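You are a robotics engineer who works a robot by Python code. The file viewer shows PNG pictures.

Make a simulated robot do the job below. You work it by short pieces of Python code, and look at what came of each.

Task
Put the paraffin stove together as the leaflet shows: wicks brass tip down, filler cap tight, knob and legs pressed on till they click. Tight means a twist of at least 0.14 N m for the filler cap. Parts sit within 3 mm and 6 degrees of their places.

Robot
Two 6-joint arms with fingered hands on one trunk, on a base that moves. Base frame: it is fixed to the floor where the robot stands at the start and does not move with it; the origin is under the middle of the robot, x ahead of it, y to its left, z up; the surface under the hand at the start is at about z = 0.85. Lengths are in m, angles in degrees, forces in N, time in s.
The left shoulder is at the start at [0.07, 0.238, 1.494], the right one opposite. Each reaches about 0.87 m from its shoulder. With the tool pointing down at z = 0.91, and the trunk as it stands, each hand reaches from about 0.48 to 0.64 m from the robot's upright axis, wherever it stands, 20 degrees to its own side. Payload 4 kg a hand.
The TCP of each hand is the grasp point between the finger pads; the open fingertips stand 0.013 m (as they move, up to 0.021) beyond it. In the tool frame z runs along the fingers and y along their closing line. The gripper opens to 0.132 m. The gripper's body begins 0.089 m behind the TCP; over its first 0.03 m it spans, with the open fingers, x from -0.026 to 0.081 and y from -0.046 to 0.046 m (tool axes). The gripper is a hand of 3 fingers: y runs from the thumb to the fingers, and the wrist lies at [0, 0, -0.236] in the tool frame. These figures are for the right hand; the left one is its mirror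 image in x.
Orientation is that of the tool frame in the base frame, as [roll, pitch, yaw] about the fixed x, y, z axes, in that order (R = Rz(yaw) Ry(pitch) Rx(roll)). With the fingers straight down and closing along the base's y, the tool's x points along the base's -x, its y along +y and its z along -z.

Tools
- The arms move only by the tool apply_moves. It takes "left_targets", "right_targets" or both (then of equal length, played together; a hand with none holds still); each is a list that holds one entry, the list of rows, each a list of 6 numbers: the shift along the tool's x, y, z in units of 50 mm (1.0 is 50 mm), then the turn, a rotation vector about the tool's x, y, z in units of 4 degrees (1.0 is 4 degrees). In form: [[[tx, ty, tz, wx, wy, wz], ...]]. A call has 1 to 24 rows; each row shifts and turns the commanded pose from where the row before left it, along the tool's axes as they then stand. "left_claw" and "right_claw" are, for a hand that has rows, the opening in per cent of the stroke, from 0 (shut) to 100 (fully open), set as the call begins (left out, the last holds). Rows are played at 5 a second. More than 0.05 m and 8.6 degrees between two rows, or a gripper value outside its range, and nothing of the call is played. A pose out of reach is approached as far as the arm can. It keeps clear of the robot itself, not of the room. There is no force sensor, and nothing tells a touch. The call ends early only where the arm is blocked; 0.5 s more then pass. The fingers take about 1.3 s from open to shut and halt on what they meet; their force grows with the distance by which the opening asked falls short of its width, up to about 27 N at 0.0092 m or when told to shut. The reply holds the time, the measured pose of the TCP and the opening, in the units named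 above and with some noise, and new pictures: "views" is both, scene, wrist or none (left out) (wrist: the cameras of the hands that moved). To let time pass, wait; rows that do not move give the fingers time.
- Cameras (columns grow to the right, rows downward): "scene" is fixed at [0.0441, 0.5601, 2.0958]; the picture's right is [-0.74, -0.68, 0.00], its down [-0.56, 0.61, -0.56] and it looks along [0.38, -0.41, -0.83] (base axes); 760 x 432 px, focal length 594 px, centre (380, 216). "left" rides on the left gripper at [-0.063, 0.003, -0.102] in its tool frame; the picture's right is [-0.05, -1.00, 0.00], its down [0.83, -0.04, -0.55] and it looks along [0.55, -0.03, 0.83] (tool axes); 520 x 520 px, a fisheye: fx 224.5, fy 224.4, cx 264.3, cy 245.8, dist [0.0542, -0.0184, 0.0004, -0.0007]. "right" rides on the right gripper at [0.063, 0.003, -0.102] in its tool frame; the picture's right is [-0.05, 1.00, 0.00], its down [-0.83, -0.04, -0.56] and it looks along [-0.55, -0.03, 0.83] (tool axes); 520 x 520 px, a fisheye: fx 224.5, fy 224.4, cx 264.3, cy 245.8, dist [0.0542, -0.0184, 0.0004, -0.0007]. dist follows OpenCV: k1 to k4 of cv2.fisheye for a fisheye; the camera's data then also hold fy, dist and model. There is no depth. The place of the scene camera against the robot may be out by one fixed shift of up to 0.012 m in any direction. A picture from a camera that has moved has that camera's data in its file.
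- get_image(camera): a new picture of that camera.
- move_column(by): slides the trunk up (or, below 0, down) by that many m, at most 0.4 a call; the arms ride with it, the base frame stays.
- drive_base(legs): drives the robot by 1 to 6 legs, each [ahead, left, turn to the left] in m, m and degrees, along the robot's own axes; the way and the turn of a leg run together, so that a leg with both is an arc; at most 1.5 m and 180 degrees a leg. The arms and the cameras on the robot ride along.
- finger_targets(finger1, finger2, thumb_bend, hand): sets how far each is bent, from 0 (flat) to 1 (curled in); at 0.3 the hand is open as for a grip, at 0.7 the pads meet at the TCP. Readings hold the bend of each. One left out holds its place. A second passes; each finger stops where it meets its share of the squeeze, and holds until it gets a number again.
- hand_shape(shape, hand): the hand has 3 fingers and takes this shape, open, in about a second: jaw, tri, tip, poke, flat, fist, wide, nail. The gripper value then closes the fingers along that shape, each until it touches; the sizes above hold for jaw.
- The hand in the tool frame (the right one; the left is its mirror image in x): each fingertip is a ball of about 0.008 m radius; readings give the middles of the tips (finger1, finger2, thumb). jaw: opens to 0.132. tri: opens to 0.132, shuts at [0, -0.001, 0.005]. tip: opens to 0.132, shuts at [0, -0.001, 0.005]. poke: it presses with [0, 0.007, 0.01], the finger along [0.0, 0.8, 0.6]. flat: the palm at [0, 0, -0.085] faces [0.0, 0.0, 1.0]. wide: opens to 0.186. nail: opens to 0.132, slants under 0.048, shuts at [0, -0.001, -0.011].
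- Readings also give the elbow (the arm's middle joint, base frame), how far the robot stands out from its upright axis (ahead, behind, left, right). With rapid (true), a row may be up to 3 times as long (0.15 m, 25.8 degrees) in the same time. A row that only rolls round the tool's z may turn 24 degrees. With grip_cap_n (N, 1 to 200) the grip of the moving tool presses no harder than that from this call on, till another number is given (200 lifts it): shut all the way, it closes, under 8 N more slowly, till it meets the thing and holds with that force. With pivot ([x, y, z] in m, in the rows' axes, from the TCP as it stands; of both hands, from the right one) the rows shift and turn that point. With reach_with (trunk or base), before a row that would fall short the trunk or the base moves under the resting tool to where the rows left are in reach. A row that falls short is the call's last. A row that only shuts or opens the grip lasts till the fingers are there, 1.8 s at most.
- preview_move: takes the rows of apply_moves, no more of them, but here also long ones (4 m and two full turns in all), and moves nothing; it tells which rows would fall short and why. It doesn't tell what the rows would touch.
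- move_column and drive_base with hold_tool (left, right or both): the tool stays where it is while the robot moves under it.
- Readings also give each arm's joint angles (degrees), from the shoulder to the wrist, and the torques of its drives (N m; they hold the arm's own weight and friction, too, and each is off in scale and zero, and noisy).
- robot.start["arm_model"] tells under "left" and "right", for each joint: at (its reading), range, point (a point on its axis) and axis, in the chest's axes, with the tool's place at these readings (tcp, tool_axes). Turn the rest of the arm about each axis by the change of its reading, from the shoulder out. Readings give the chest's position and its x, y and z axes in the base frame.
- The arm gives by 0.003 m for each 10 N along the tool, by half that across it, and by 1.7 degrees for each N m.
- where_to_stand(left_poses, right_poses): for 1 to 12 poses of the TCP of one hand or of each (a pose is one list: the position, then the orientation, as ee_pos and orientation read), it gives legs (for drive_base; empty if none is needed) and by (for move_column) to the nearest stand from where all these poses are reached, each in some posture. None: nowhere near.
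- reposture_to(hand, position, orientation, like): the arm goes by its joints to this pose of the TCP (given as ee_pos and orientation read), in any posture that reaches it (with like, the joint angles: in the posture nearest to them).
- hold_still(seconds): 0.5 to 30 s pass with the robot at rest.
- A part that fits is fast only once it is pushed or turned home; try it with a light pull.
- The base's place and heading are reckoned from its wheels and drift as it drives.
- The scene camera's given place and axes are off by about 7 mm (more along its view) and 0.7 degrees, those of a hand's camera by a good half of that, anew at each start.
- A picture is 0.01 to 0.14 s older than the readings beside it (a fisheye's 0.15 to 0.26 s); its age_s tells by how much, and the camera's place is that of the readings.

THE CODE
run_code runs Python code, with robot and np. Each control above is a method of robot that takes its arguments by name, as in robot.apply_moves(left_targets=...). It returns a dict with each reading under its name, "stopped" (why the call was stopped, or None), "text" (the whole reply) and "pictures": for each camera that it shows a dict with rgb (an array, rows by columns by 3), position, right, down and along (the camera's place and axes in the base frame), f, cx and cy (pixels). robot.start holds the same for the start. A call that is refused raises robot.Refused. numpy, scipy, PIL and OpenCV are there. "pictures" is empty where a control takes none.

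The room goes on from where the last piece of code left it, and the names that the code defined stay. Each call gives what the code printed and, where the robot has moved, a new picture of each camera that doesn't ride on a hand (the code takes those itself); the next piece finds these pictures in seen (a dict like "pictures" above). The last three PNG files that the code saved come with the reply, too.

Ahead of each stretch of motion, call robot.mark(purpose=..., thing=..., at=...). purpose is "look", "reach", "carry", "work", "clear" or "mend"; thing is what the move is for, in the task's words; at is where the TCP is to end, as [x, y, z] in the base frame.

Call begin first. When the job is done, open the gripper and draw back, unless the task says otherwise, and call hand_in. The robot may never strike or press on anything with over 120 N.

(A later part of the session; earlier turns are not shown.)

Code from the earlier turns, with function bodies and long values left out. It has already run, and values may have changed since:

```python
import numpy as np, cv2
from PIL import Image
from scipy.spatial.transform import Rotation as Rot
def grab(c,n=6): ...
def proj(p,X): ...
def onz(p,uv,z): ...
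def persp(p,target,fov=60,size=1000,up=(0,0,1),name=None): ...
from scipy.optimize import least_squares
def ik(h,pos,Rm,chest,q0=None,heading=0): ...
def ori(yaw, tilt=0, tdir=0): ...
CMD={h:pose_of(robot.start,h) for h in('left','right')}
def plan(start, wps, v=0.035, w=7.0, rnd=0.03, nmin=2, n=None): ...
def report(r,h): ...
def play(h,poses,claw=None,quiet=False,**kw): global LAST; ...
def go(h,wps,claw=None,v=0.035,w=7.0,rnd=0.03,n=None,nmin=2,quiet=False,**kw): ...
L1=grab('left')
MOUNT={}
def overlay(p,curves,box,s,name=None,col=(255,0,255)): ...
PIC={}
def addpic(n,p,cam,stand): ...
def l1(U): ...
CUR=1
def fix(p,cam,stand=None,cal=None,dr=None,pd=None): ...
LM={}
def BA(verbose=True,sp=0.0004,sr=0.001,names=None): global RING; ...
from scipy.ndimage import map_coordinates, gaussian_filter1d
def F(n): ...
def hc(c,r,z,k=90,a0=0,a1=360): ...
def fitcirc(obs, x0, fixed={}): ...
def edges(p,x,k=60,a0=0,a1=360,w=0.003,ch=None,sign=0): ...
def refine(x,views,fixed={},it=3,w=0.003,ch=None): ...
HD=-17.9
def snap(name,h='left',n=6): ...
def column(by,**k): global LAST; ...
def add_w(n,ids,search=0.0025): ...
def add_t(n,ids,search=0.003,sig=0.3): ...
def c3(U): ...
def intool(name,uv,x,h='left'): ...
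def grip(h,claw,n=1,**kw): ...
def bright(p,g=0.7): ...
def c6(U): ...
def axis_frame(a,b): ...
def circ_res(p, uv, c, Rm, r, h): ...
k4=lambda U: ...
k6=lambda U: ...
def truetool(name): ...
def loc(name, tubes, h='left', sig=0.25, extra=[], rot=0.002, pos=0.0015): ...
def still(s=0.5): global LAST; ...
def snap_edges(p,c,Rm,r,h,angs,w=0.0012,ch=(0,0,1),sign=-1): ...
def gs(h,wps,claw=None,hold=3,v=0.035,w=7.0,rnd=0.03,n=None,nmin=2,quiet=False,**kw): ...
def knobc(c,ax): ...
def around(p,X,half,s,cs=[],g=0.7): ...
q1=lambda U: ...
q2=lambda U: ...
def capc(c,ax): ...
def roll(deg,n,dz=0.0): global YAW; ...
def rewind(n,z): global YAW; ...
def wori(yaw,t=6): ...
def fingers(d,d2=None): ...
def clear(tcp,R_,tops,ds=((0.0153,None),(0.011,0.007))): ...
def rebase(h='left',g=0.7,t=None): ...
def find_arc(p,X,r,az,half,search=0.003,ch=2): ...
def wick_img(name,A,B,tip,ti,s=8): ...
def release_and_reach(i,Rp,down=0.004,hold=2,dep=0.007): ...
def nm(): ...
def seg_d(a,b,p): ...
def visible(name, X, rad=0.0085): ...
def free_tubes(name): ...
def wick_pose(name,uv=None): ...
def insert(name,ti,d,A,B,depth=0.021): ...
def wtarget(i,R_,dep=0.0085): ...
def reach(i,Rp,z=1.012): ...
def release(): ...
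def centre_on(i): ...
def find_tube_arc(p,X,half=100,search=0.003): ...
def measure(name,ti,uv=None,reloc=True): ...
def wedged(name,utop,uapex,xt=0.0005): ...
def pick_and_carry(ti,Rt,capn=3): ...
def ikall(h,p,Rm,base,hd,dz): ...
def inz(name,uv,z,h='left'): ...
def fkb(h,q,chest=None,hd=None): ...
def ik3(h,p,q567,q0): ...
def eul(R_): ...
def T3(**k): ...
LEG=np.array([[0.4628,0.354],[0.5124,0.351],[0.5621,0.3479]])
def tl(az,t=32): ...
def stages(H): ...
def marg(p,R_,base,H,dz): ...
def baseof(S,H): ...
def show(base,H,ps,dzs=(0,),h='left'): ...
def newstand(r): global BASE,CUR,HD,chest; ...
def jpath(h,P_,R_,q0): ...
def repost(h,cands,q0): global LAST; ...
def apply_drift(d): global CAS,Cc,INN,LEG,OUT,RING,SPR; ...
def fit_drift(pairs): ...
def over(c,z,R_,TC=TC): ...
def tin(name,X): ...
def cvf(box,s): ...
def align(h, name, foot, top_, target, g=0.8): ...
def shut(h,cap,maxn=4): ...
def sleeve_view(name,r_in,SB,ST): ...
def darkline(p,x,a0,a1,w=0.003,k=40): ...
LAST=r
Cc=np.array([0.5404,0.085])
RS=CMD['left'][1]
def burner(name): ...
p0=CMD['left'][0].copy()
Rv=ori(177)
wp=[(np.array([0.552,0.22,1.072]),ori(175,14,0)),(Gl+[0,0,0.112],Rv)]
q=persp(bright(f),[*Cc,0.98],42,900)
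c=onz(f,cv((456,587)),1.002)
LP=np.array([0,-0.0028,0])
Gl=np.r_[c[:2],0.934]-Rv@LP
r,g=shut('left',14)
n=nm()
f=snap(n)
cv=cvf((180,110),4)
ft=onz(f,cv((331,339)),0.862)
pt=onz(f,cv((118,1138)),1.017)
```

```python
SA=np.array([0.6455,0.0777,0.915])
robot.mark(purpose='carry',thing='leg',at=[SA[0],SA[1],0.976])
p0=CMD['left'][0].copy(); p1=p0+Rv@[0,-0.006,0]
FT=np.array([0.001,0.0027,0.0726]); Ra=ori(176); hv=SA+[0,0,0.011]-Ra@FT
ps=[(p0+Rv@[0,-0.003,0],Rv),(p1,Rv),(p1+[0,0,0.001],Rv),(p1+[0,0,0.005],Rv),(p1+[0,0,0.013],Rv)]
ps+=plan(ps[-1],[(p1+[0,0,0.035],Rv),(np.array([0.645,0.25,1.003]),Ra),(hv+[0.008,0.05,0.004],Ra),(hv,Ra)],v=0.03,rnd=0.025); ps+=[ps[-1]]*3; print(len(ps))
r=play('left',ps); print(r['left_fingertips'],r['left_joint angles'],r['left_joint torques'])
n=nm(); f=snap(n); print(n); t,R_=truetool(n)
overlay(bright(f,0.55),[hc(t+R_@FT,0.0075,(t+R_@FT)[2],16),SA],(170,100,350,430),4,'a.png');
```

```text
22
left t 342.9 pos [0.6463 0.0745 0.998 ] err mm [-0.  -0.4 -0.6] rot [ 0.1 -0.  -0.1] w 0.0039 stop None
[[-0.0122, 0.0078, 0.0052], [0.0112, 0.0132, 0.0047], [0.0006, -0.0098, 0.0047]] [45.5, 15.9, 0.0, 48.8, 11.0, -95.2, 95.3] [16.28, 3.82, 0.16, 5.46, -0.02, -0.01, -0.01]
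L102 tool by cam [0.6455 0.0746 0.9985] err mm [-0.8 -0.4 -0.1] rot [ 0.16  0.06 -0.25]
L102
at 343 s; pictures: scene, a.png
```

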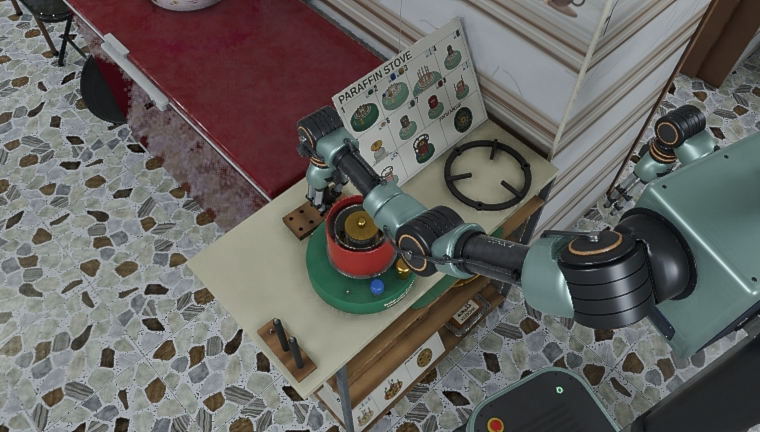

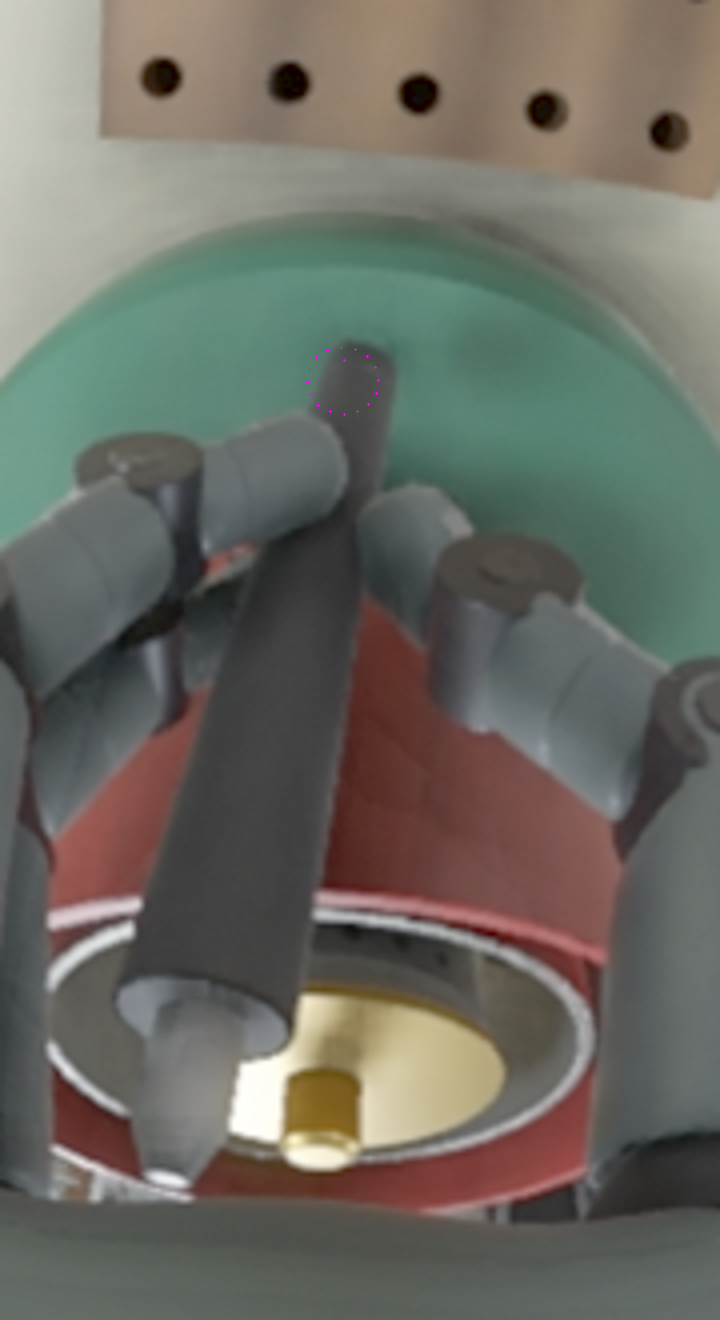

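```python
def holes(name,ids,z=0.870):
    g=F(name); out={}
    for i in ids:
        x,e=refine(np.r_[LM['W%d'%i][:2],0.0054,z],[(g,0,360,1)],fixed={3:z,2:0.0054},w=0.003)
        if e<0.45: out[i]=x[:2]
    return out
def blob(p,X,r=0.0032,w=0.003):
    # centre of the stud's bright top: the round edge against the green
    x,e=refine(np.r_[X[:2],r,X[2]],[(p,0,360,-1)],fixed={3:X[2]},w=w,ch=(1,-0.8,0.3)); return x,e
for k in ('L75','L76','L77','L85','L86','L87','L93'):
    H_=holes(k,(0,1,2,3,4)); x,e=blob(F(k),np.r_[SA[:2],0.911]); dh=np.mean([H_[i]-LM['W%d'%i][:2] for i in H_],0) if H_ else np.zeros(2)
    print(k,F(k)['position'].round(3),'stud',x.round(4),e,'holes',len(H_),np.round(dh*1000,1),'stud - holes',np.round(x[:2]-dh,4))
H_=holes(n,(0,1,2,3,4)); print({i:np.round((H_[i]-LM['W%d'%i][:2])*1000,1) for i in H_}); print(LM['studA'])
ims=[persp(bright(F(k)),np.r_[SA[:2],0.91],10,400) for k in ('L100','L76','L86','L62')]
Image.fromarray(np.hstack([overlay(q,[np.r_[SA[:2],z] for z in (0.9,0.905,0.91,0.915)],(0,0,400,400),1) for q in ims])).save('a.png')
```

```text
L75 [0.537 0.086 1.193] stud [0.6473 0.0766 0.0025 0.911 ] 0.36 holes 5 [0.2 0. ] stud - holes [0.6471 0.0766]
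L76 [0.539 0.082 1.134] stud [0.6474 0.0785 0.0024 0.911 ] 0.24 holes 5 [-0.2  1.7] stud - holes [0.6477 0.0768]
L77 [0.539 0.082 1.134] stud [0.6473 0.0785 0.0024 0.911 ] 0.21 holes 5 [-0.4  1.7] stud - holes [0.6478 0.0768]
L85 [0.598 0.078 1.167] stud [0.6443 0.0774 0.0022 0.911 ] 0.25 holes 5 [-1.6  0.3] stud - holes [0.6459 0.0771]
L86 [0.6   0.078 1.145] stud [0.6455 0.077  0.0022 0.911 ] 0.21 holes 5 [-0.7 -0.4] stud - holes [0.6462 0.0774]
L87 [0.599 0.079 1.169] stud [0.645  0.0784 0.0022 0.911 ] 0.28 holes 5 [-0.7  1. ] stud - holes [0.6457 0.0774]
L93 [0.539 0.086 1.235] stud [0.6469 0.0783 0.0025 0.911 ] 0.25 holes 2 [0.4 1.6] stud - holes [0.6465 0.0767]
{0: array([-1.8,  0.3]), 1: array([-2.1,  0.3]), 2: array([-2.1,  0.2]), 3: array([-2.3,  0.2]), 4: array([-1.8,  0.2])}
[0.6455 0.077  0.9138]
at 343 s; pictures: a.png
```

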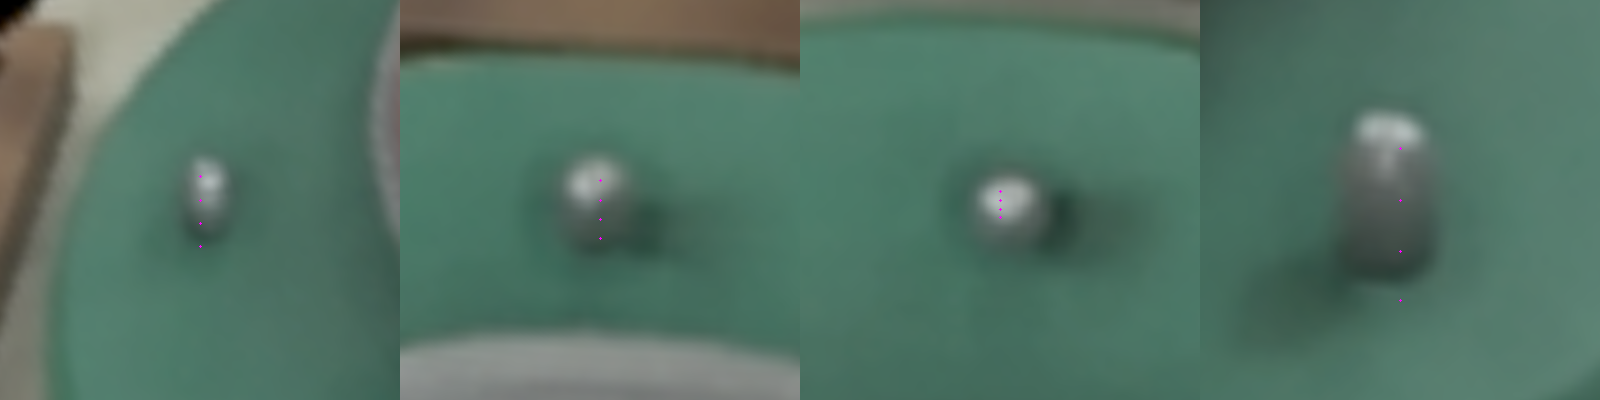

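```python
LR=0.0075; LL=0.140
def toolcam(h='left'):
    Rm,tm=MOUNT[h]; q=dict(L1); q.update(position=tm,right=Rm[:,0],down=Rm[:,1],along=Rm[:,2]); return fix(q,h,None)
def leg_curves(x,cam):
    foot=np.array(x[:3]); ax=np.array([x[3],x[4],-1.]); ax/=np.linalg.norm(ax); sh=foot+ax*LL
    v=foot-cam['position']; v-=ax*(v@ax); dist=np.linalg.norm(v); v/=dist; s=np.cross(ax,v); al=np.arcsin(LR/dist)
    nL=s*np.cos(al)-v*np.sin(al); nR=-s*np.cos(al)-v*np.sin(al)
    ring=lambda c,a:[c+LR*(np.cos(b)*(-v)+np.sin(b)*s) for b in np.radians(a)]
    return foot,ax,sh,nL,nR,v,s,ring
def legfit(name,x0,show_=True):
    img=PIC[name][0]['rgb'].astype(np.float32); cam=toolcam(); cam['rgb']=PIC[name][0]['rgb']; x=np.array(x0,float)
    def model(x):
        foot,ax,sh,nL,nR,v,s,ring=leg_curves(x,cam); P=[];N=[]
        for a in list(np.linspace(0.006,0.024,4))+list(np.linspace(0.105,0.136,8)):
            for nn in (nL,nR): P.append(foot+ax*a+nn*LR); N.append(nn)
        for b in (-50,-25,0,25,50):
            d=np.cos(np.radians(b))*(-v)+np.sin(np.radians(b))*s; P.append(foot+d*LR); N.append(d-ax*0.3)
        for b in (-60,-45,-30,30,45,60):
            d=np.cos(np.radians(b))*(-v)+np.sin(np.radians(b))*s; P.append(sh+d*LR); N.append(ax-d*0.5)
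        P=np.array(P);N=np.array(N); U=proj(cam,P); D=proj(cam,P+N*1e-4)-U; return U,D/np.linalg.norm(D,axis=1,keepdims=True)
    G=np.log(img.max(2)+8)
    for it,w in enumerate((6,3,2)):
        U,D=model(x); o=np.arange(-w,w+0.01,0.1); T=[];W=[]
        for u_,d_ in zip(U,D):
            pr=map_coordinates(G,[u_[1]+o*d_[1],u_[0]+o*d_[0]],order=3,prefilter=False); g=np.gradient(gaussian_filter1d(pr,4)); i=np.argmax(g); T.append(u_+o[i]*d_); W.append(min(1,max(g[i],0)*10/0.15))
        T=np.array(T);W=np.array(W)
        s_=least_squares(lambda y:np.r_[W*((model(y)[0]-T)*D).sum(1)/0.3,(y[2]-x0[2])/0.003],x,loss='soft_l1',x_scale=[.001,.001,.001,.01,.01]); x=s_.x
    sd=np.sqrt(np.diag(np.linalg.inv(s_.jac.T@s_.jac)))
    print(name,'foot in tool mm',np.round(x[:3]*1000,1),'lean deg x,y',np.round(np.degrees(x[3:]),1),'sd',np.round(sd[:3]*1000,1),'rms px',round(float(np.sqrt(np.mean(s_.fun[:-1]**2))*0.3),2))
    foot,ax,sh,nL,nR,v,s,ring=leg_curves(x,cam)
    im=overlay(bright(cam,0.55),[ring(foot,np.arange(0,360,20)),ring(sh,np.arange(0,360,15)),[foot+ax*a+nn*LR for a in np.linspace(0,LL,25) for nn in (nL,nR)],sh+ax*0.015],(185,165,325,410),5)
    return x,im
x1,im1=legfit('L101',[0.0003,-0.0033,0.0726,0.012,0.087]); x2,im2=legfit('L102',[0.0,-0.001,0.0726,0.012,0.07])
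Image.fromarray(np.hstack([im1,im2])).save('a.png')
```

```text
L101 foot in tool mm [ 0.6 -3.4 72.1] lean deg x,y [1.1 5.3] sd [0.2 0.1 0.3] rms px 0.28
L102 foot in tool mm [-0.3 -0.8 72.1] lean deg x,y [1.6 4. ] sd [0.2 0.1 0.3] rms px 0.3
at 343 s; pictures: a.png
```

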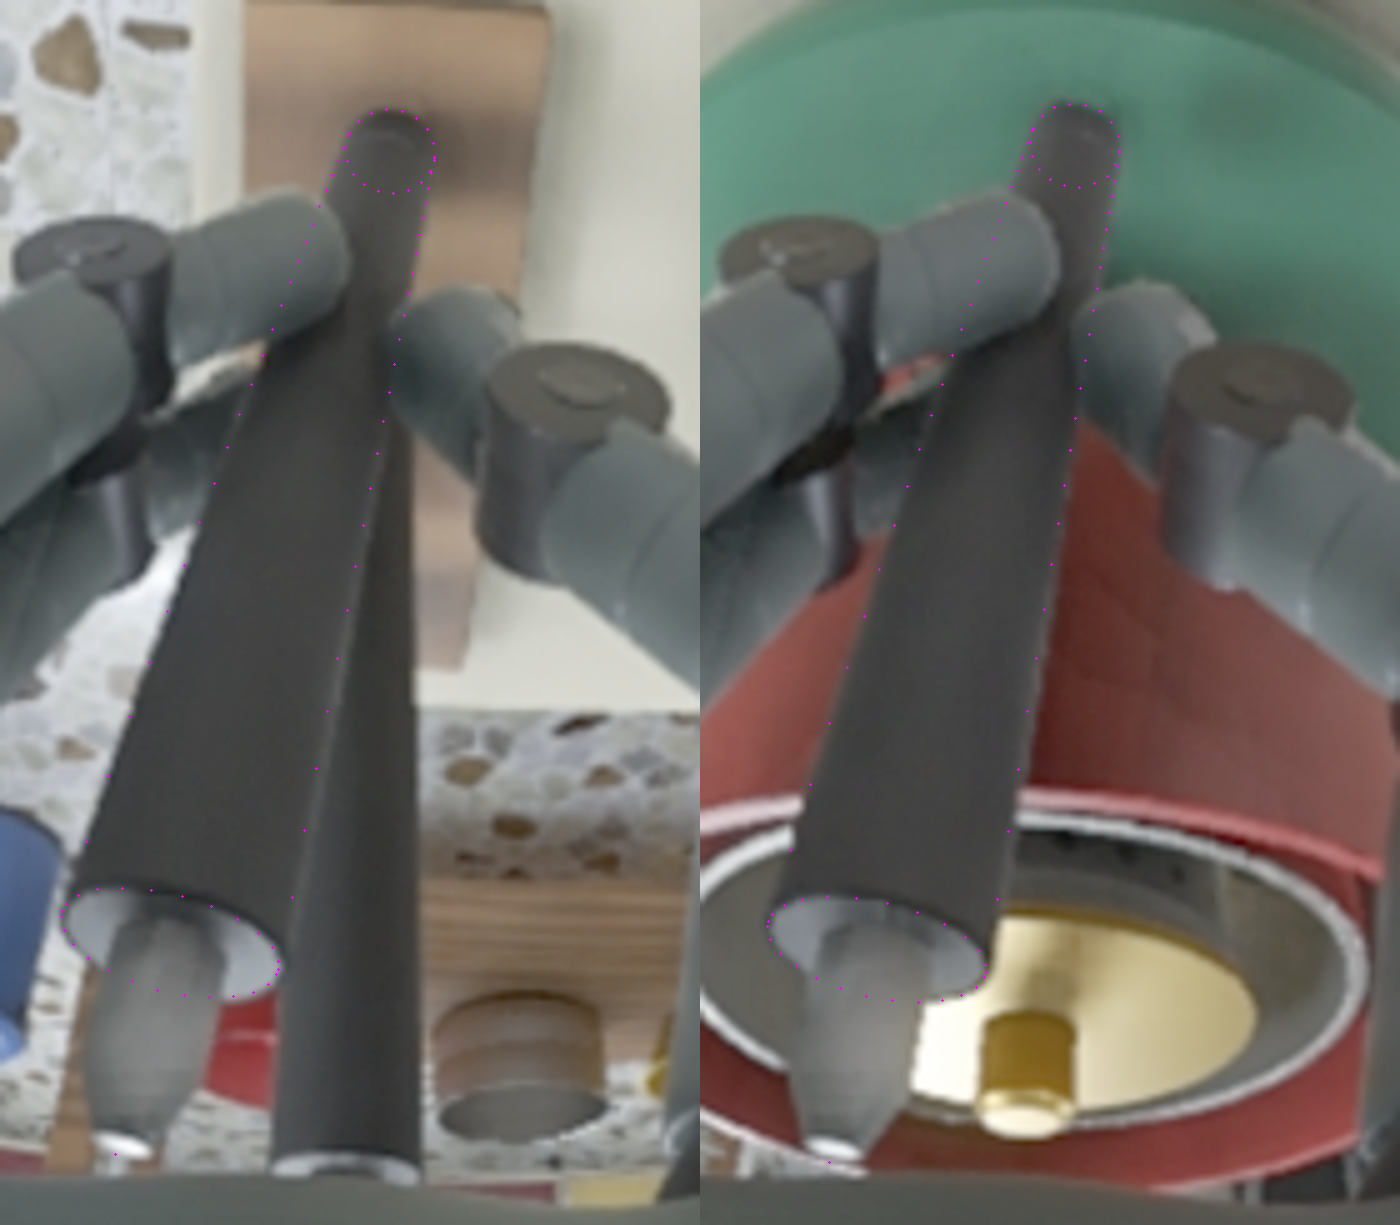

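```python
def leg_world(name,x):
    t,R_=truetool(name); ax=np.array([x[3],x[4],-1.]); ax/=np.linalg.norm(ax); return t+R_@x[:3],t+R_@(x[:3]+ax*LL)
x2c=x2.copy(); x2c[3]*=0.8
ft,sh=leg_world('L102',x2c); print(ft,sh)
stud=np.array([0.6430,0.0774,0.905])
pS,RS=align('left','L102',ft,sh,stud,g=1.0); print(pS,pS-CMD['left'][0])
r=gs('left',[(pS+[0,0,0.018],RS)],v=0.008,w=2.2,hold=0,quiet=True,nmin=3)
r=play('left',[(pS+[0,0,z],RS) for z in (0.0155,0.012,0.0085,0.006,0.006,0.006)]); print(r['left_fingertips'],r['left_joint torques'],r['left_joint angles'])
n=nm(); f=snap(n); print(n)
x3,im=legfit(n,x2); ft,sh=leg_world(n,x3); H_=holes(n,(0,1,2,3,4)); dh=np.mean([H_[i]-LM['W%d'%i][:2] for i in H_],0)
print('foot',ft,'shoulder',sh,'foot - stud mm',np.round((ft[:2]-dh-[0.645,0.0771])*1000,1))
Image.fromarray(im).save('a.png')
```

```text
[0.6457 0.0739 0.9264] [0.6435 0.0836 1.0661]
[0.6441 0.0732 0.9769] [-0.0016 -0.0015 -0.0216]
left t 345.1 pos [0.6463 0.073  0.9835] err mm [ 2.2 -0.2  0.6] rot [ 0.   0.  -0.1] w 0.0039 stop None
[[-0.0122, 0.0078, 0.0052], [0.0112, 0.0132, 0.0047], [0.0006, -0.0098, 0.0047]] [16.71, 2.61, 0.1, 6.02, -0.14, -0.12, 0.01] [47.6, 13.7, 0.0, 42.9, 5.4, -92.7, 95.7]
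L103 tool by cam [0.6456 0.0735 0.9824] err mm [ 1.5  0.4 -0.5] rot [ 0.09 -0.01 -0.14]
L103
L103 foot in tool mm [ 0.4 -0.5 72.7] lean deg x,y [1.4 3.9] sd [0.2 0.1 0.3] rms px 0.28
foot [0.644  0.0782 0.9099] shoulder [0.6434 0.0779 1.0499] foot - stud mm [ 0.1 -0.4]
at 345 s; pictures: scene, a.png
```

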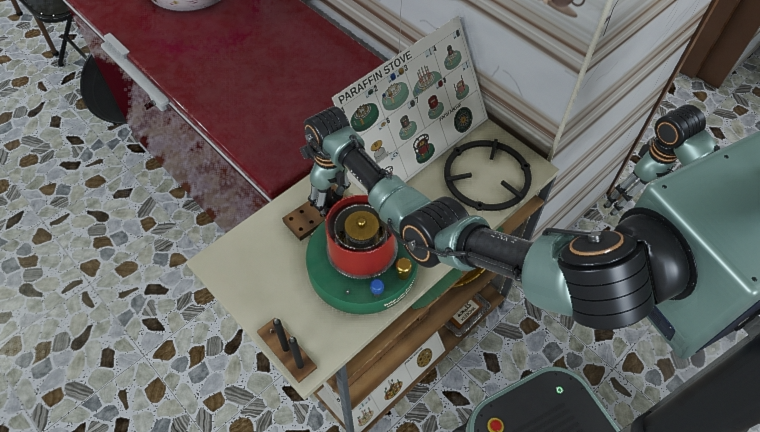

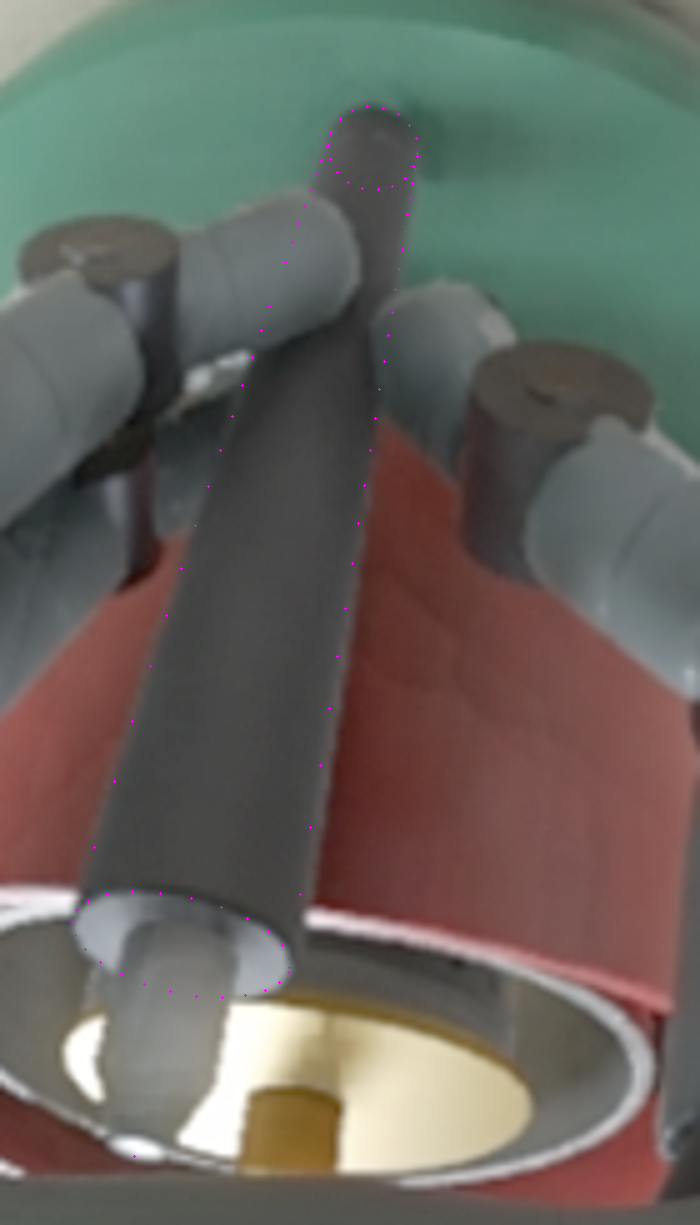

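```python
robot.mark(purpose='work',thing='leg',at=pS.tolist())
def rimz(name,cc,az,span=((-45,-14),(14,45))):
    # height of the casing's near rim as this picture has it
    g=F(name); img=g['rgb'].astype(np.float32)[...,1]; zs=np.arange(1.020,1.040,0.0001); out=[]
    for a0,a1 in span:
        for a in np.radians(az+np.linspace(a0,a1,8)):
            X=np.stack([np.full(len(zs),cc[0]+0.0725*np.cos(a)),np.full(len(zs),cc[1]+0.0725*np.sin(a)),zs],1); uv=proj(g,X)
            pr=map_coordinates(img,[uv[:,1],uv[:,0]],order=3,prefilter=False); d=np.gradient(gaussian_filter1d(pr,3)); i=np.argmax(d>0.6*d.max()); 
            while i+1<len(d) and d[i+1]>d[i]: i+=1
            out.append(zs[i])
    return np.median(out),np.round((np.array(out)-1.03)*1000,1)
def legstate(x0,az,stud,quiet=False):
    n=nm(); addpic(n,grab('left',5),'left',CUR); x,im=legfit(n,x0); ft,sh=leg_world(n,x); t,R_=truetool(n)
    cc=ft[:2]-(np.array(stud[:2])-np.array([0.5411,0.0842])); zr,al=rimz(n,cc,az,((-32,-6),(22,32)))
    print('  foot',ft.round(4),'top-foot mm',np.round((sh-ft)[:2]*1000,1),'rim z',round(zr,4),'shoulder over rim mm',round((sh[2]-zr)*1000,1),'hand over aim mm',round((t[2]-CMD['left'][0][2])*1000,1),'torques',LAST['left_joint torques'])
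    return x,im
print(rimz('L103',ft[:2]-(np.array([0.645,0.0771])-[0.5411,0.0842]),-4,((-32,-6),(22,32))),sh[2])
ims=[]
for zs in ((0.003,0.0,-0.003,-0.005,-0.005,-0.005),(-0.008,-0.011,-0.013,-0.013,-0.013)):
    r=play('left',[(pS+[0,0,z],RS) for z in zs],quiet=True); x3,im=legstate(x3,-4,[0.645,0.0771]); ims.append(im); print(r['left_fingertips'])
Image.fromarray(np.hstack(ims)).save('a.png')
```

```text
(np.float64(1.028049999999999), array([ 1.1,  0.2, -2. , -1.8, -1.9, -2.1, -2.1, -2. , -2.1, -2.4, -3. , -8.4,  2.7,  9. ,  5.5, -0. ])) 1.049922467770066
L104 foot in tool mm [ 0.5 -0.4 72.1] lean deg x,y [1.5 3.7] sd [0.2 0.1 0.2] rms px 0.2
  foot [0.6435 0.0789 0.9044] top-foot mm [-1.1 -0.5] rim z 1.0287 shoulder over rim mm 15.6 hand over aim mm 4.3 torques [13.65, 1.73, 0.01, 3.92, -0.09, 0.42, 0.07]
[[-0.0122, 0.0078, 0.0052], [0.0124, 0.0125, 0.0048], [0.0006, -0.0098, 0.0047]]
L105 foot in tool mm [ 1.   0.3 70.6] lean deg x,y [1.3 3.8] sd [0.2 0.1 0.2] rms px 0.18
  foot [0.6441 0.0775 0.9037] top-foot mm [-0.9 -0.6] rim z 1.0279 shoulder over rim mm 15.7 hand over aim mm 10.1 torques [9.68, 0.97, 0.2, 2.0, 0.01, 1.55, 0.05]
[[-0.0121, 0.0073, 0.0044], [0.0117, 0.0138, 0.0049], [0.0001, -0.0094, 0.0028]]
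at 348 s; pictures: scene, a.png
```

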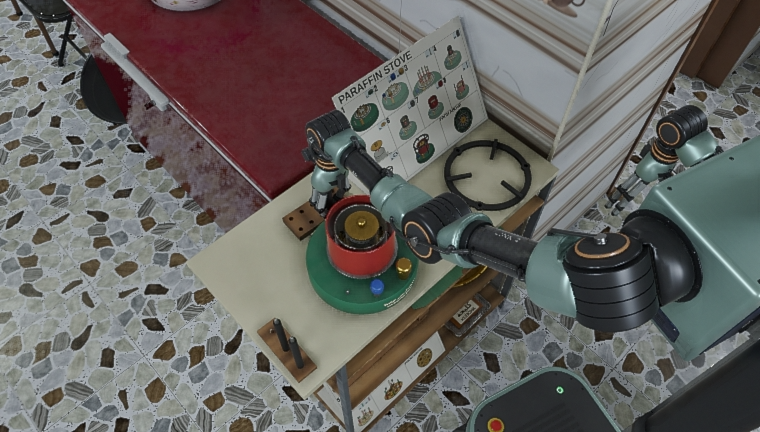

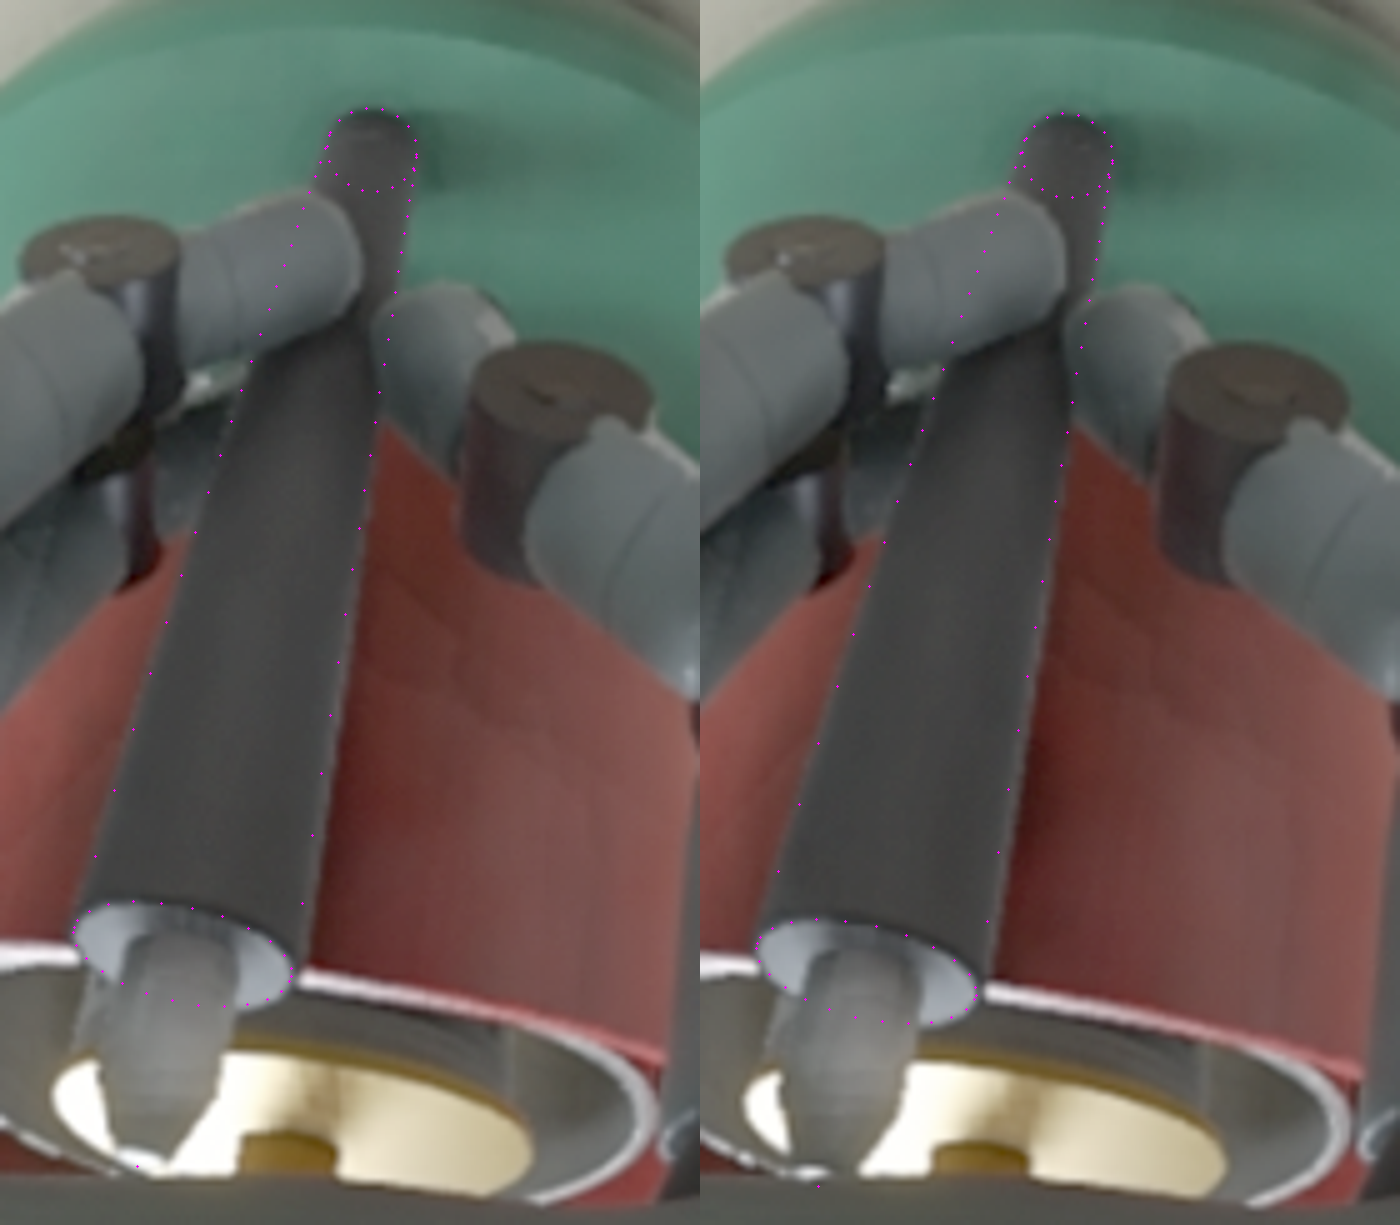

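```python
KJ=np.array([530,530,1e9,530,34,34,34.])
def press_pose(seat,Fz,foot_t,h='left'):
    ch=np.array(LAST['chest position']); q,e,_=ik(h,seat[0],seat[1],ch,q0=LAST[h+'_joint angles'],heading=HD)
    p0,R0,_=fkb(h,q,ch); tau=np.zeros(7)
    for i in (0,1,3,4,5,6):
        d=np.zeros(7); d[i]=0.01; p1,R1,_=fkb(h,q+d,ch); tau[i]=-Fz*((p1+R1@foot_t)-(p0+R0@foot_t))[2]/np.radians(0.01)
    p1,R1,_=fkb(h,q+np.degrees(tau/KJ),ch); return (seat[0]+p1-p0,R1@R0.T@seat[1]),tau
seat=(pS+[0,0,-0.003],RS)
for Fz in (13,22,30): 
    (p,R_),tau=press_pose(seat,Fz,x3[:3]); print(Fz,np.round((p-seat[0])*1000,1),np.round(np.degrees(Rot.from_matrix(R_@RS.T).as_rotvec()),1),tau.round(1))
r=play('left',[press_pose(seat,Fz,x3[:3])[0] for Fz in (16,21,26,30,30,30)],quiet=True); x3,im=legstate(x3,-4,[0.645,0.0771]); print(r['left_fingertips'],r['left_joint angles']); report(r,'left')
Image.fromarray(im).save('a.png')
```

```text
13 [ -7.8  -0.8 -10.2] [-0.2  1.1 -0. ] [-7.2 -1.2  0.  -3.9  0.3  0.1  0. ]
22 [-13.4  -1.4 -17.2] [-0.4  1.8 -0. ] [-12.3  -2.1   0.   -6.6   0.4   0.2   0. ]
30 [-18.3  -1.8 -23.3] [-0.5  2.4 -0. ] [-16.7  -2.9   0.   -9.    0.6   0.3   0. ]
L106 foot in tool mm [-0.2  2.2 68.5] lean deg x,y [1.8 3.4] sd [0.2 0.1 0.2] rms px 0.21
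  foot [0.6443 0.0775 0.9043] top-foot mm [-1.7 -0.1] rim z 1.0288 shoulder over rim mm 15.5 hand over aim mm 21.9 torques [-8.67, -4.87, 0.14, -8.41, 2.07, -5.82, 0.2]
[[-0.0114, 0.0074, 0.0027], [0.0117, 0.0144, 0.0052], [-0.0002, -0.0069, 0.0017]] [47.3, 13.5, 0.0, 41.5, 5.7, -90.9, 95.8]
left t 349.0 pos [0.6445 0.071  0.9718] err mm [18.7 -0.3 21.2] rot [ 0.2 -2.5 -0.1] w 0.0074 stop None
at 349 s; pictures: scene, a.png
```

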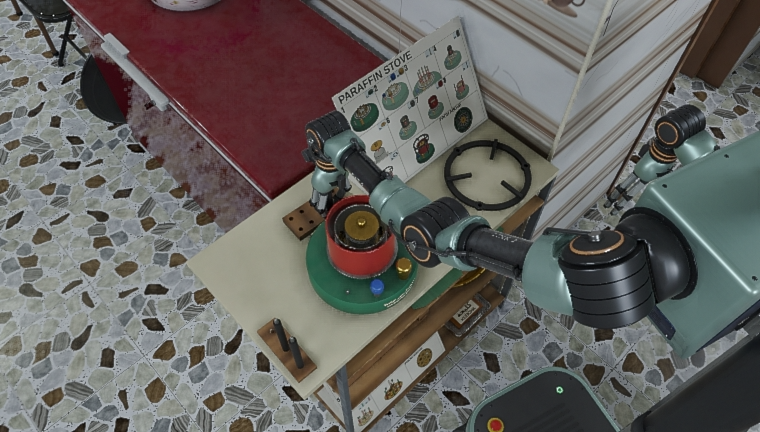

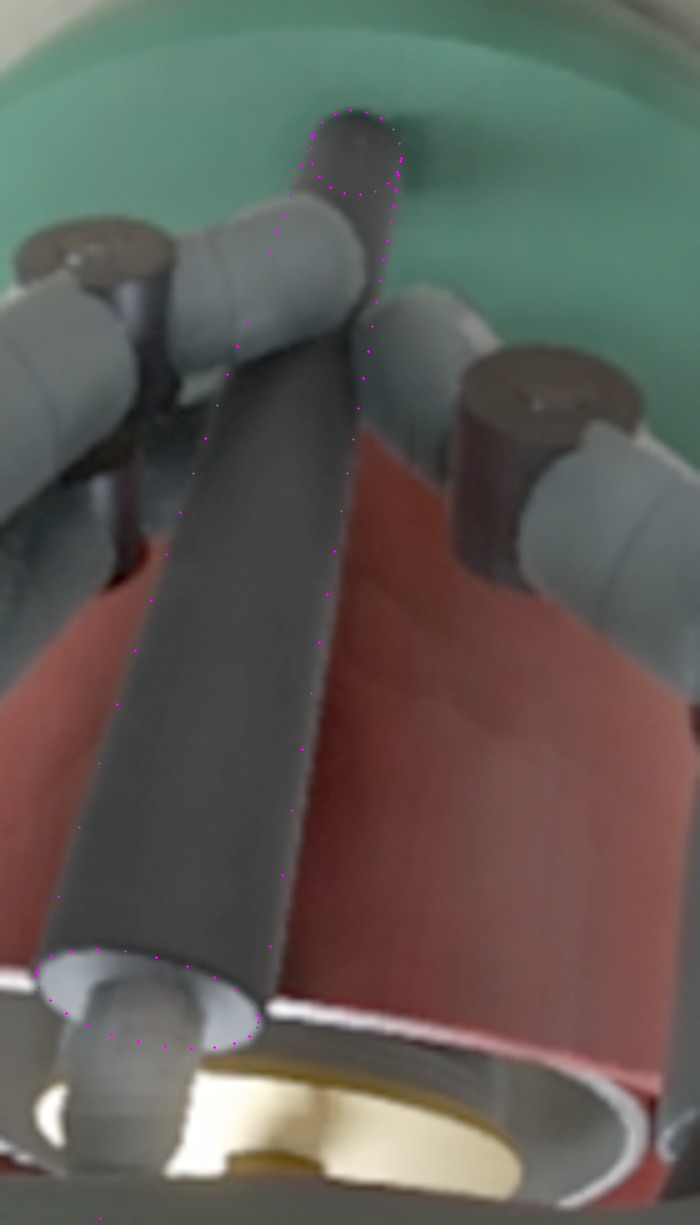

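```python
neut=(np.array([0.6436,0.0718,0.9730]),RS)
ps=plan(CMD['left'],[neut],n=3)+[neut]*2
r=play('left',ps,quiet=True); x3,im1=legstate(x3,-4,[0.645,0.0771]); report(r,'left')
r=play('left',[(neut[0]+[0,0,z],RS) for z in (0.0015,0.003,0.003,0.003)],quiet=True); x3,im2=legstate(x3,-4,[0.645,0.0771]); report(r,'left')
H_=holes(list(PIC)[-1],(0,1,2,3,4)); print({i:np.round((H_[i]-LM['W%d'%i][:2])*1000,1) for i in H_})
Image.fromarray(np.hstack([im1,im2])).save('a.png')
```

```text
L107 foot in tool mm [ 0.2  1.3 70.5] lean deg x,y [1.7 3.6] sd [0.2 0.1 0.2] rms px 0.21
  foot [0.6447 0.0781 0.9049] top-foot mm [-1.4 -0.6] rim z 1.0291 shoulder over rim mm 15.8 hand over aim mm 2.1 torques [15.07, 3.45, 0.21, 4.58, -0.17, -0.74, 0.02]
left t 350.0 pos [0.6445 0.0723 0.9742] err mm [0.9 0.5 1.2] rot [-0.  -0.3 -0.1] w 0.0053 stop None
L108 foot in tool mm [-0.   1.1 70.9] lean deg x,y [1.9 3.6] sd [0.2 0.1 0.2] rms px 0.21
  foot [0.6453 0.0765 0.9034] top-foot mm [-1.4  0.2] rim z 1.0282 shoulder over rim mm 15.2 hand over aim mm -2.0 torques [16.74, 4.33, 0.16, 6.02, -0.48, -0.59, 0.04]
left t 350.9 pos [0.6449 0.0706 0.9752] err mm [ 1.3 -1.2 -0.8] rot [-0.1  0.2 -0. ] w 0.004 stop None
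{0: array([ 0.9, -0.5]), 1: array([ 0.6, -0.6]), 2: array([ 0.6, -0.7]), 3: array([ 0.3, -0.8]), 4: array([ 0.8, -0.9])}
at 351 s; pictures: scene, a.png
```

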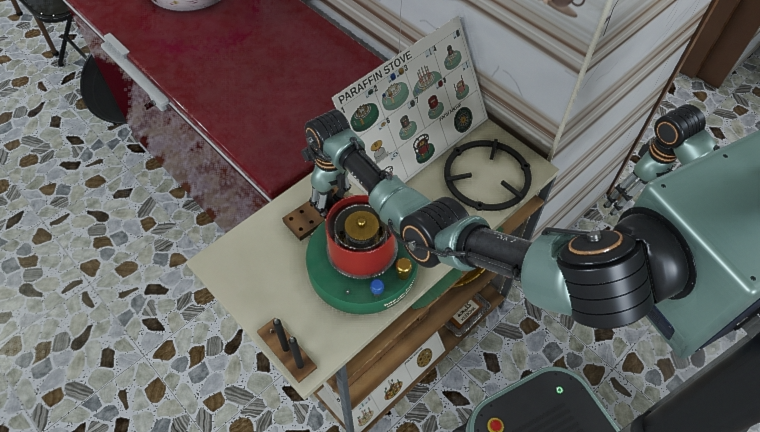

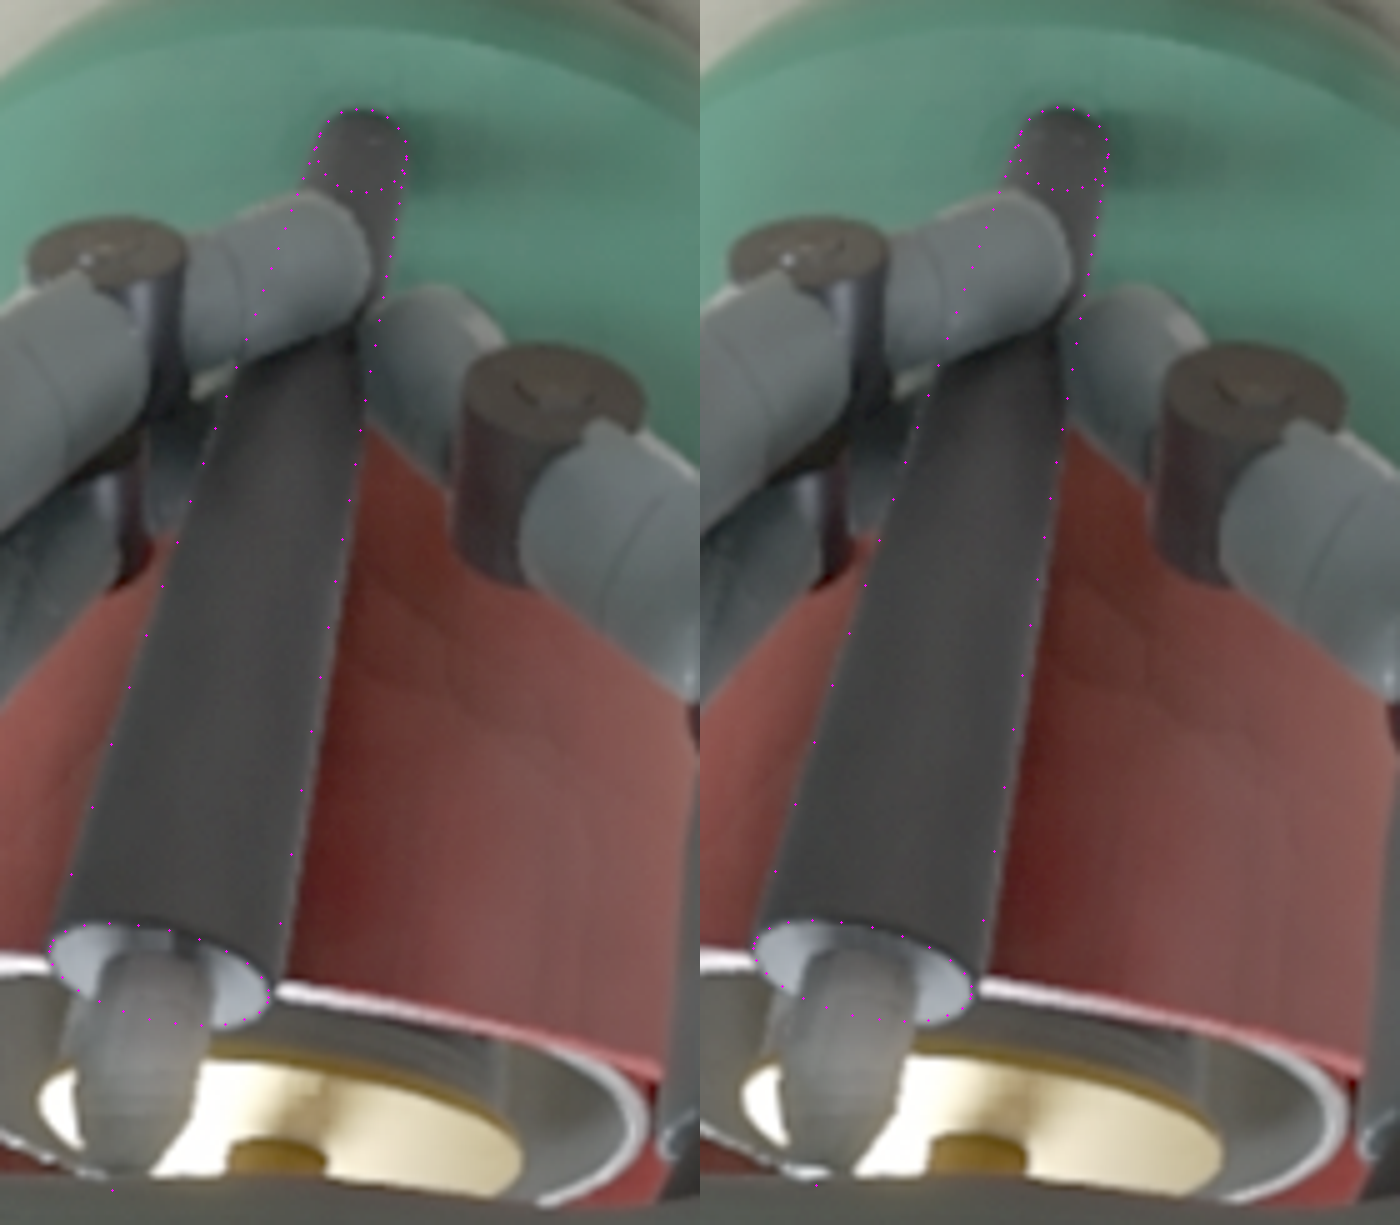

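```python
r=play('left',[(neut[0]+[0,0,z],RS) for z in (0.0045,0.006,0.006,0.006)],quiet=True); x3,im3=legstate(x3,-4,[0.645,0.0771]); report(r,'left')
Image.fromarray(np.hstack([im2,im3])).save('a.png')
```

```text
L109 foot in tool mm [-0.   1.1 71.8] lean deg x,y [2.1 3.6] sd [0.2 0.1 0.2] rms px 0.24
  foot [0.6443 0.0776 0.9045] top-foot mm [-1.7  0. ] rim z 1.0291 shoulder over rim mm 15.4 hand over aim mm -2.9 torques [20.97, 5.53, 0.25, 8.6, -0.6, -0.1, 0.01]
left t 351.8 pos [0.6454 0.0706 0.9751] err mm [ 1.8 -1.2 -3.9] rot [-0.1  0.2  0.1] w 0.0035 stop None
at 352 s; pictures: scene, a.png
```

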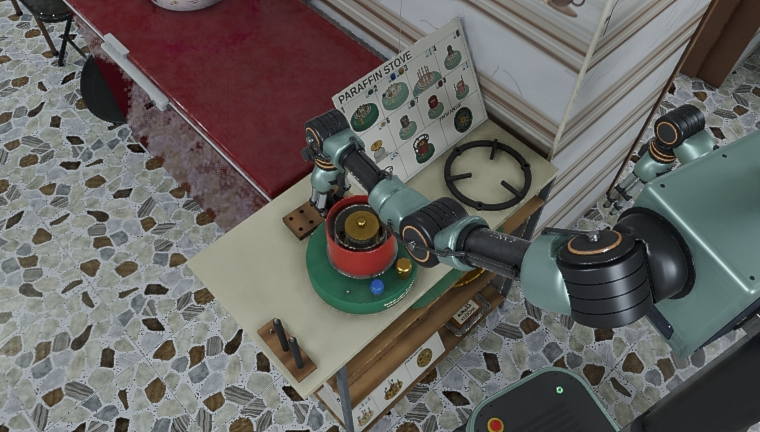

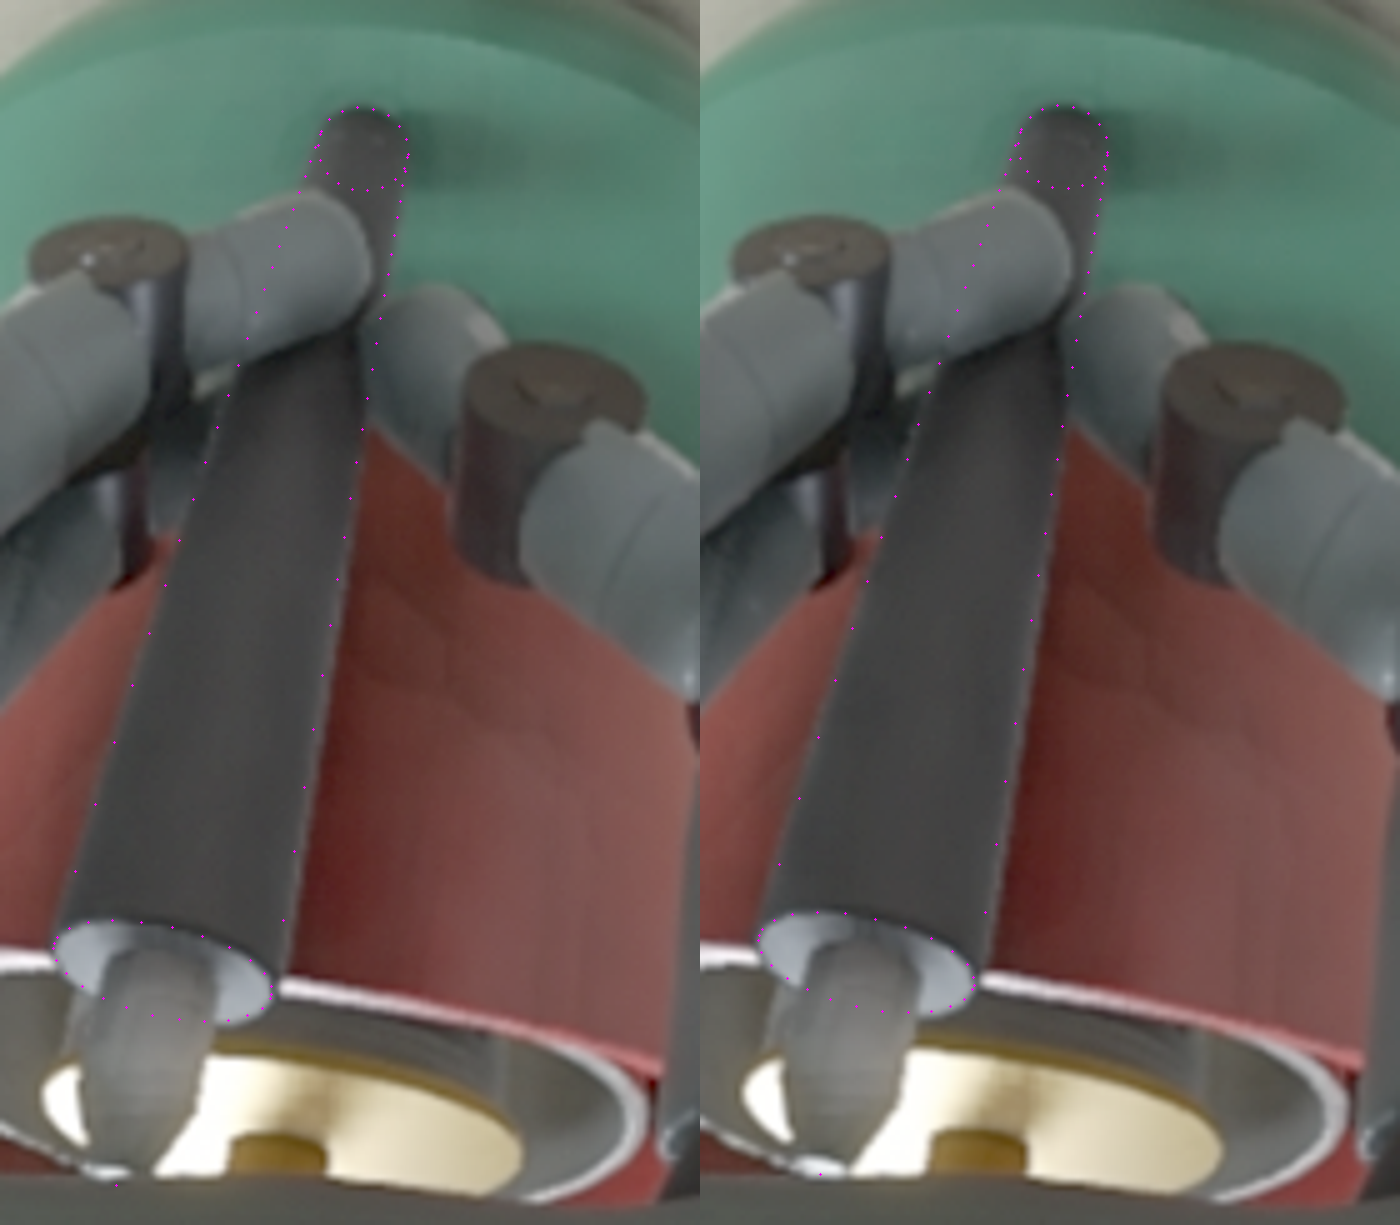

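```python
robot.mark(purpose='clear',thing='leg',at=(neut[0]+[0,0,0.11]).tolist())
r=play('left',[(neut[0]+[0.001,0.003,0.003],RS)]*2,claw=17); print(r['left_fingertips'],r['left_joint torques'])
r=column(0.06); rebase(g=0.6)
Rv=ori(177); LP=np.array([0,0.002,0]); c=np.array([0.5152,0.345]); Gl=np.r_[c,0.934]-Rv@LP
robot.mark(purpose='reach',thing='leg',at=Gl.tolist())
p0=CMD['left'][0].copy()
wp=[(p0+[0,0,0.058],RS),(np.array([0.60,0.19,1.092]),Rv),(Gl+[0,0,0.112],Rv)]
ps=plan(CMD['left'],wp,v=0.032,rnd=0.014); ps+=[ps[-1]]*3
for p,R_ in ps: assert p[2]>1.08 or np.linalg.norm(p[:2]-p0[:2])<0.003 or p[1]>0.15,p
r=play('left',ps); print(r['left_fingertips'],r['left_joint angles'])
n=nm(); f=snap(n); print(n); t,R_=truetool(n)
overlay(bright(f),[hc(l,0.0075,1.002,16) for l in LEG]+[hc(l,0.0075,0.862,12) for l in LEG]+[np.r_[l,1.017] for l in LEG],(170,90,350,340),5,'a.png');
Image.fromarray(bright(f)['rgb']).resize((1040,1040),Image.BICUBIC).save('b.png')
```

```text
left t 353.4 pos [0.6456 0.0742 0.9748] err mm [ 1.  -0.6 -1.2] rot [-0.2  0.   0.1] w 0.0323 stop None
[[-0.0119, 0.0237, 0.0053], [0.0112, 0.0236, 0.0051], [-0.0001, -0.0246, 0.0041]] [16.18, 2.41, 0.0, 5.5, -0.06, -0.1, 0.0]
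chest 1.4307 -> 1.4943 [-0.94, 0.0]
left t 354.7 pos [0.6452 0.0736 1.0348] err mm [ 0.6 -1.2 -1.2] rot [-0.2  0.   0.1] w 0.0323 stop None
left t 359.1 pos [0.5181 0.344  1.0471] err mm [3.  1.  1.1] rot [ 0.2  0.1 -0.2] w 0.0323 stop None
[[-0.0119, 0.0237, 0.0053], [0.0112, 0.0236, 0.0051], [-0.0001, -0.0246, 0.0041]] [2.8, 57.8, 0.0, 76.3, 57.8, -85.6, 95.2]
L110 tool by cam [0.5187 0.345  1.0476] err mm [3.6 2.  1.6] rot [ 0.26  0.13 -0.13]
L110
at 359 s; pictures: scene, a.png, b.png
```

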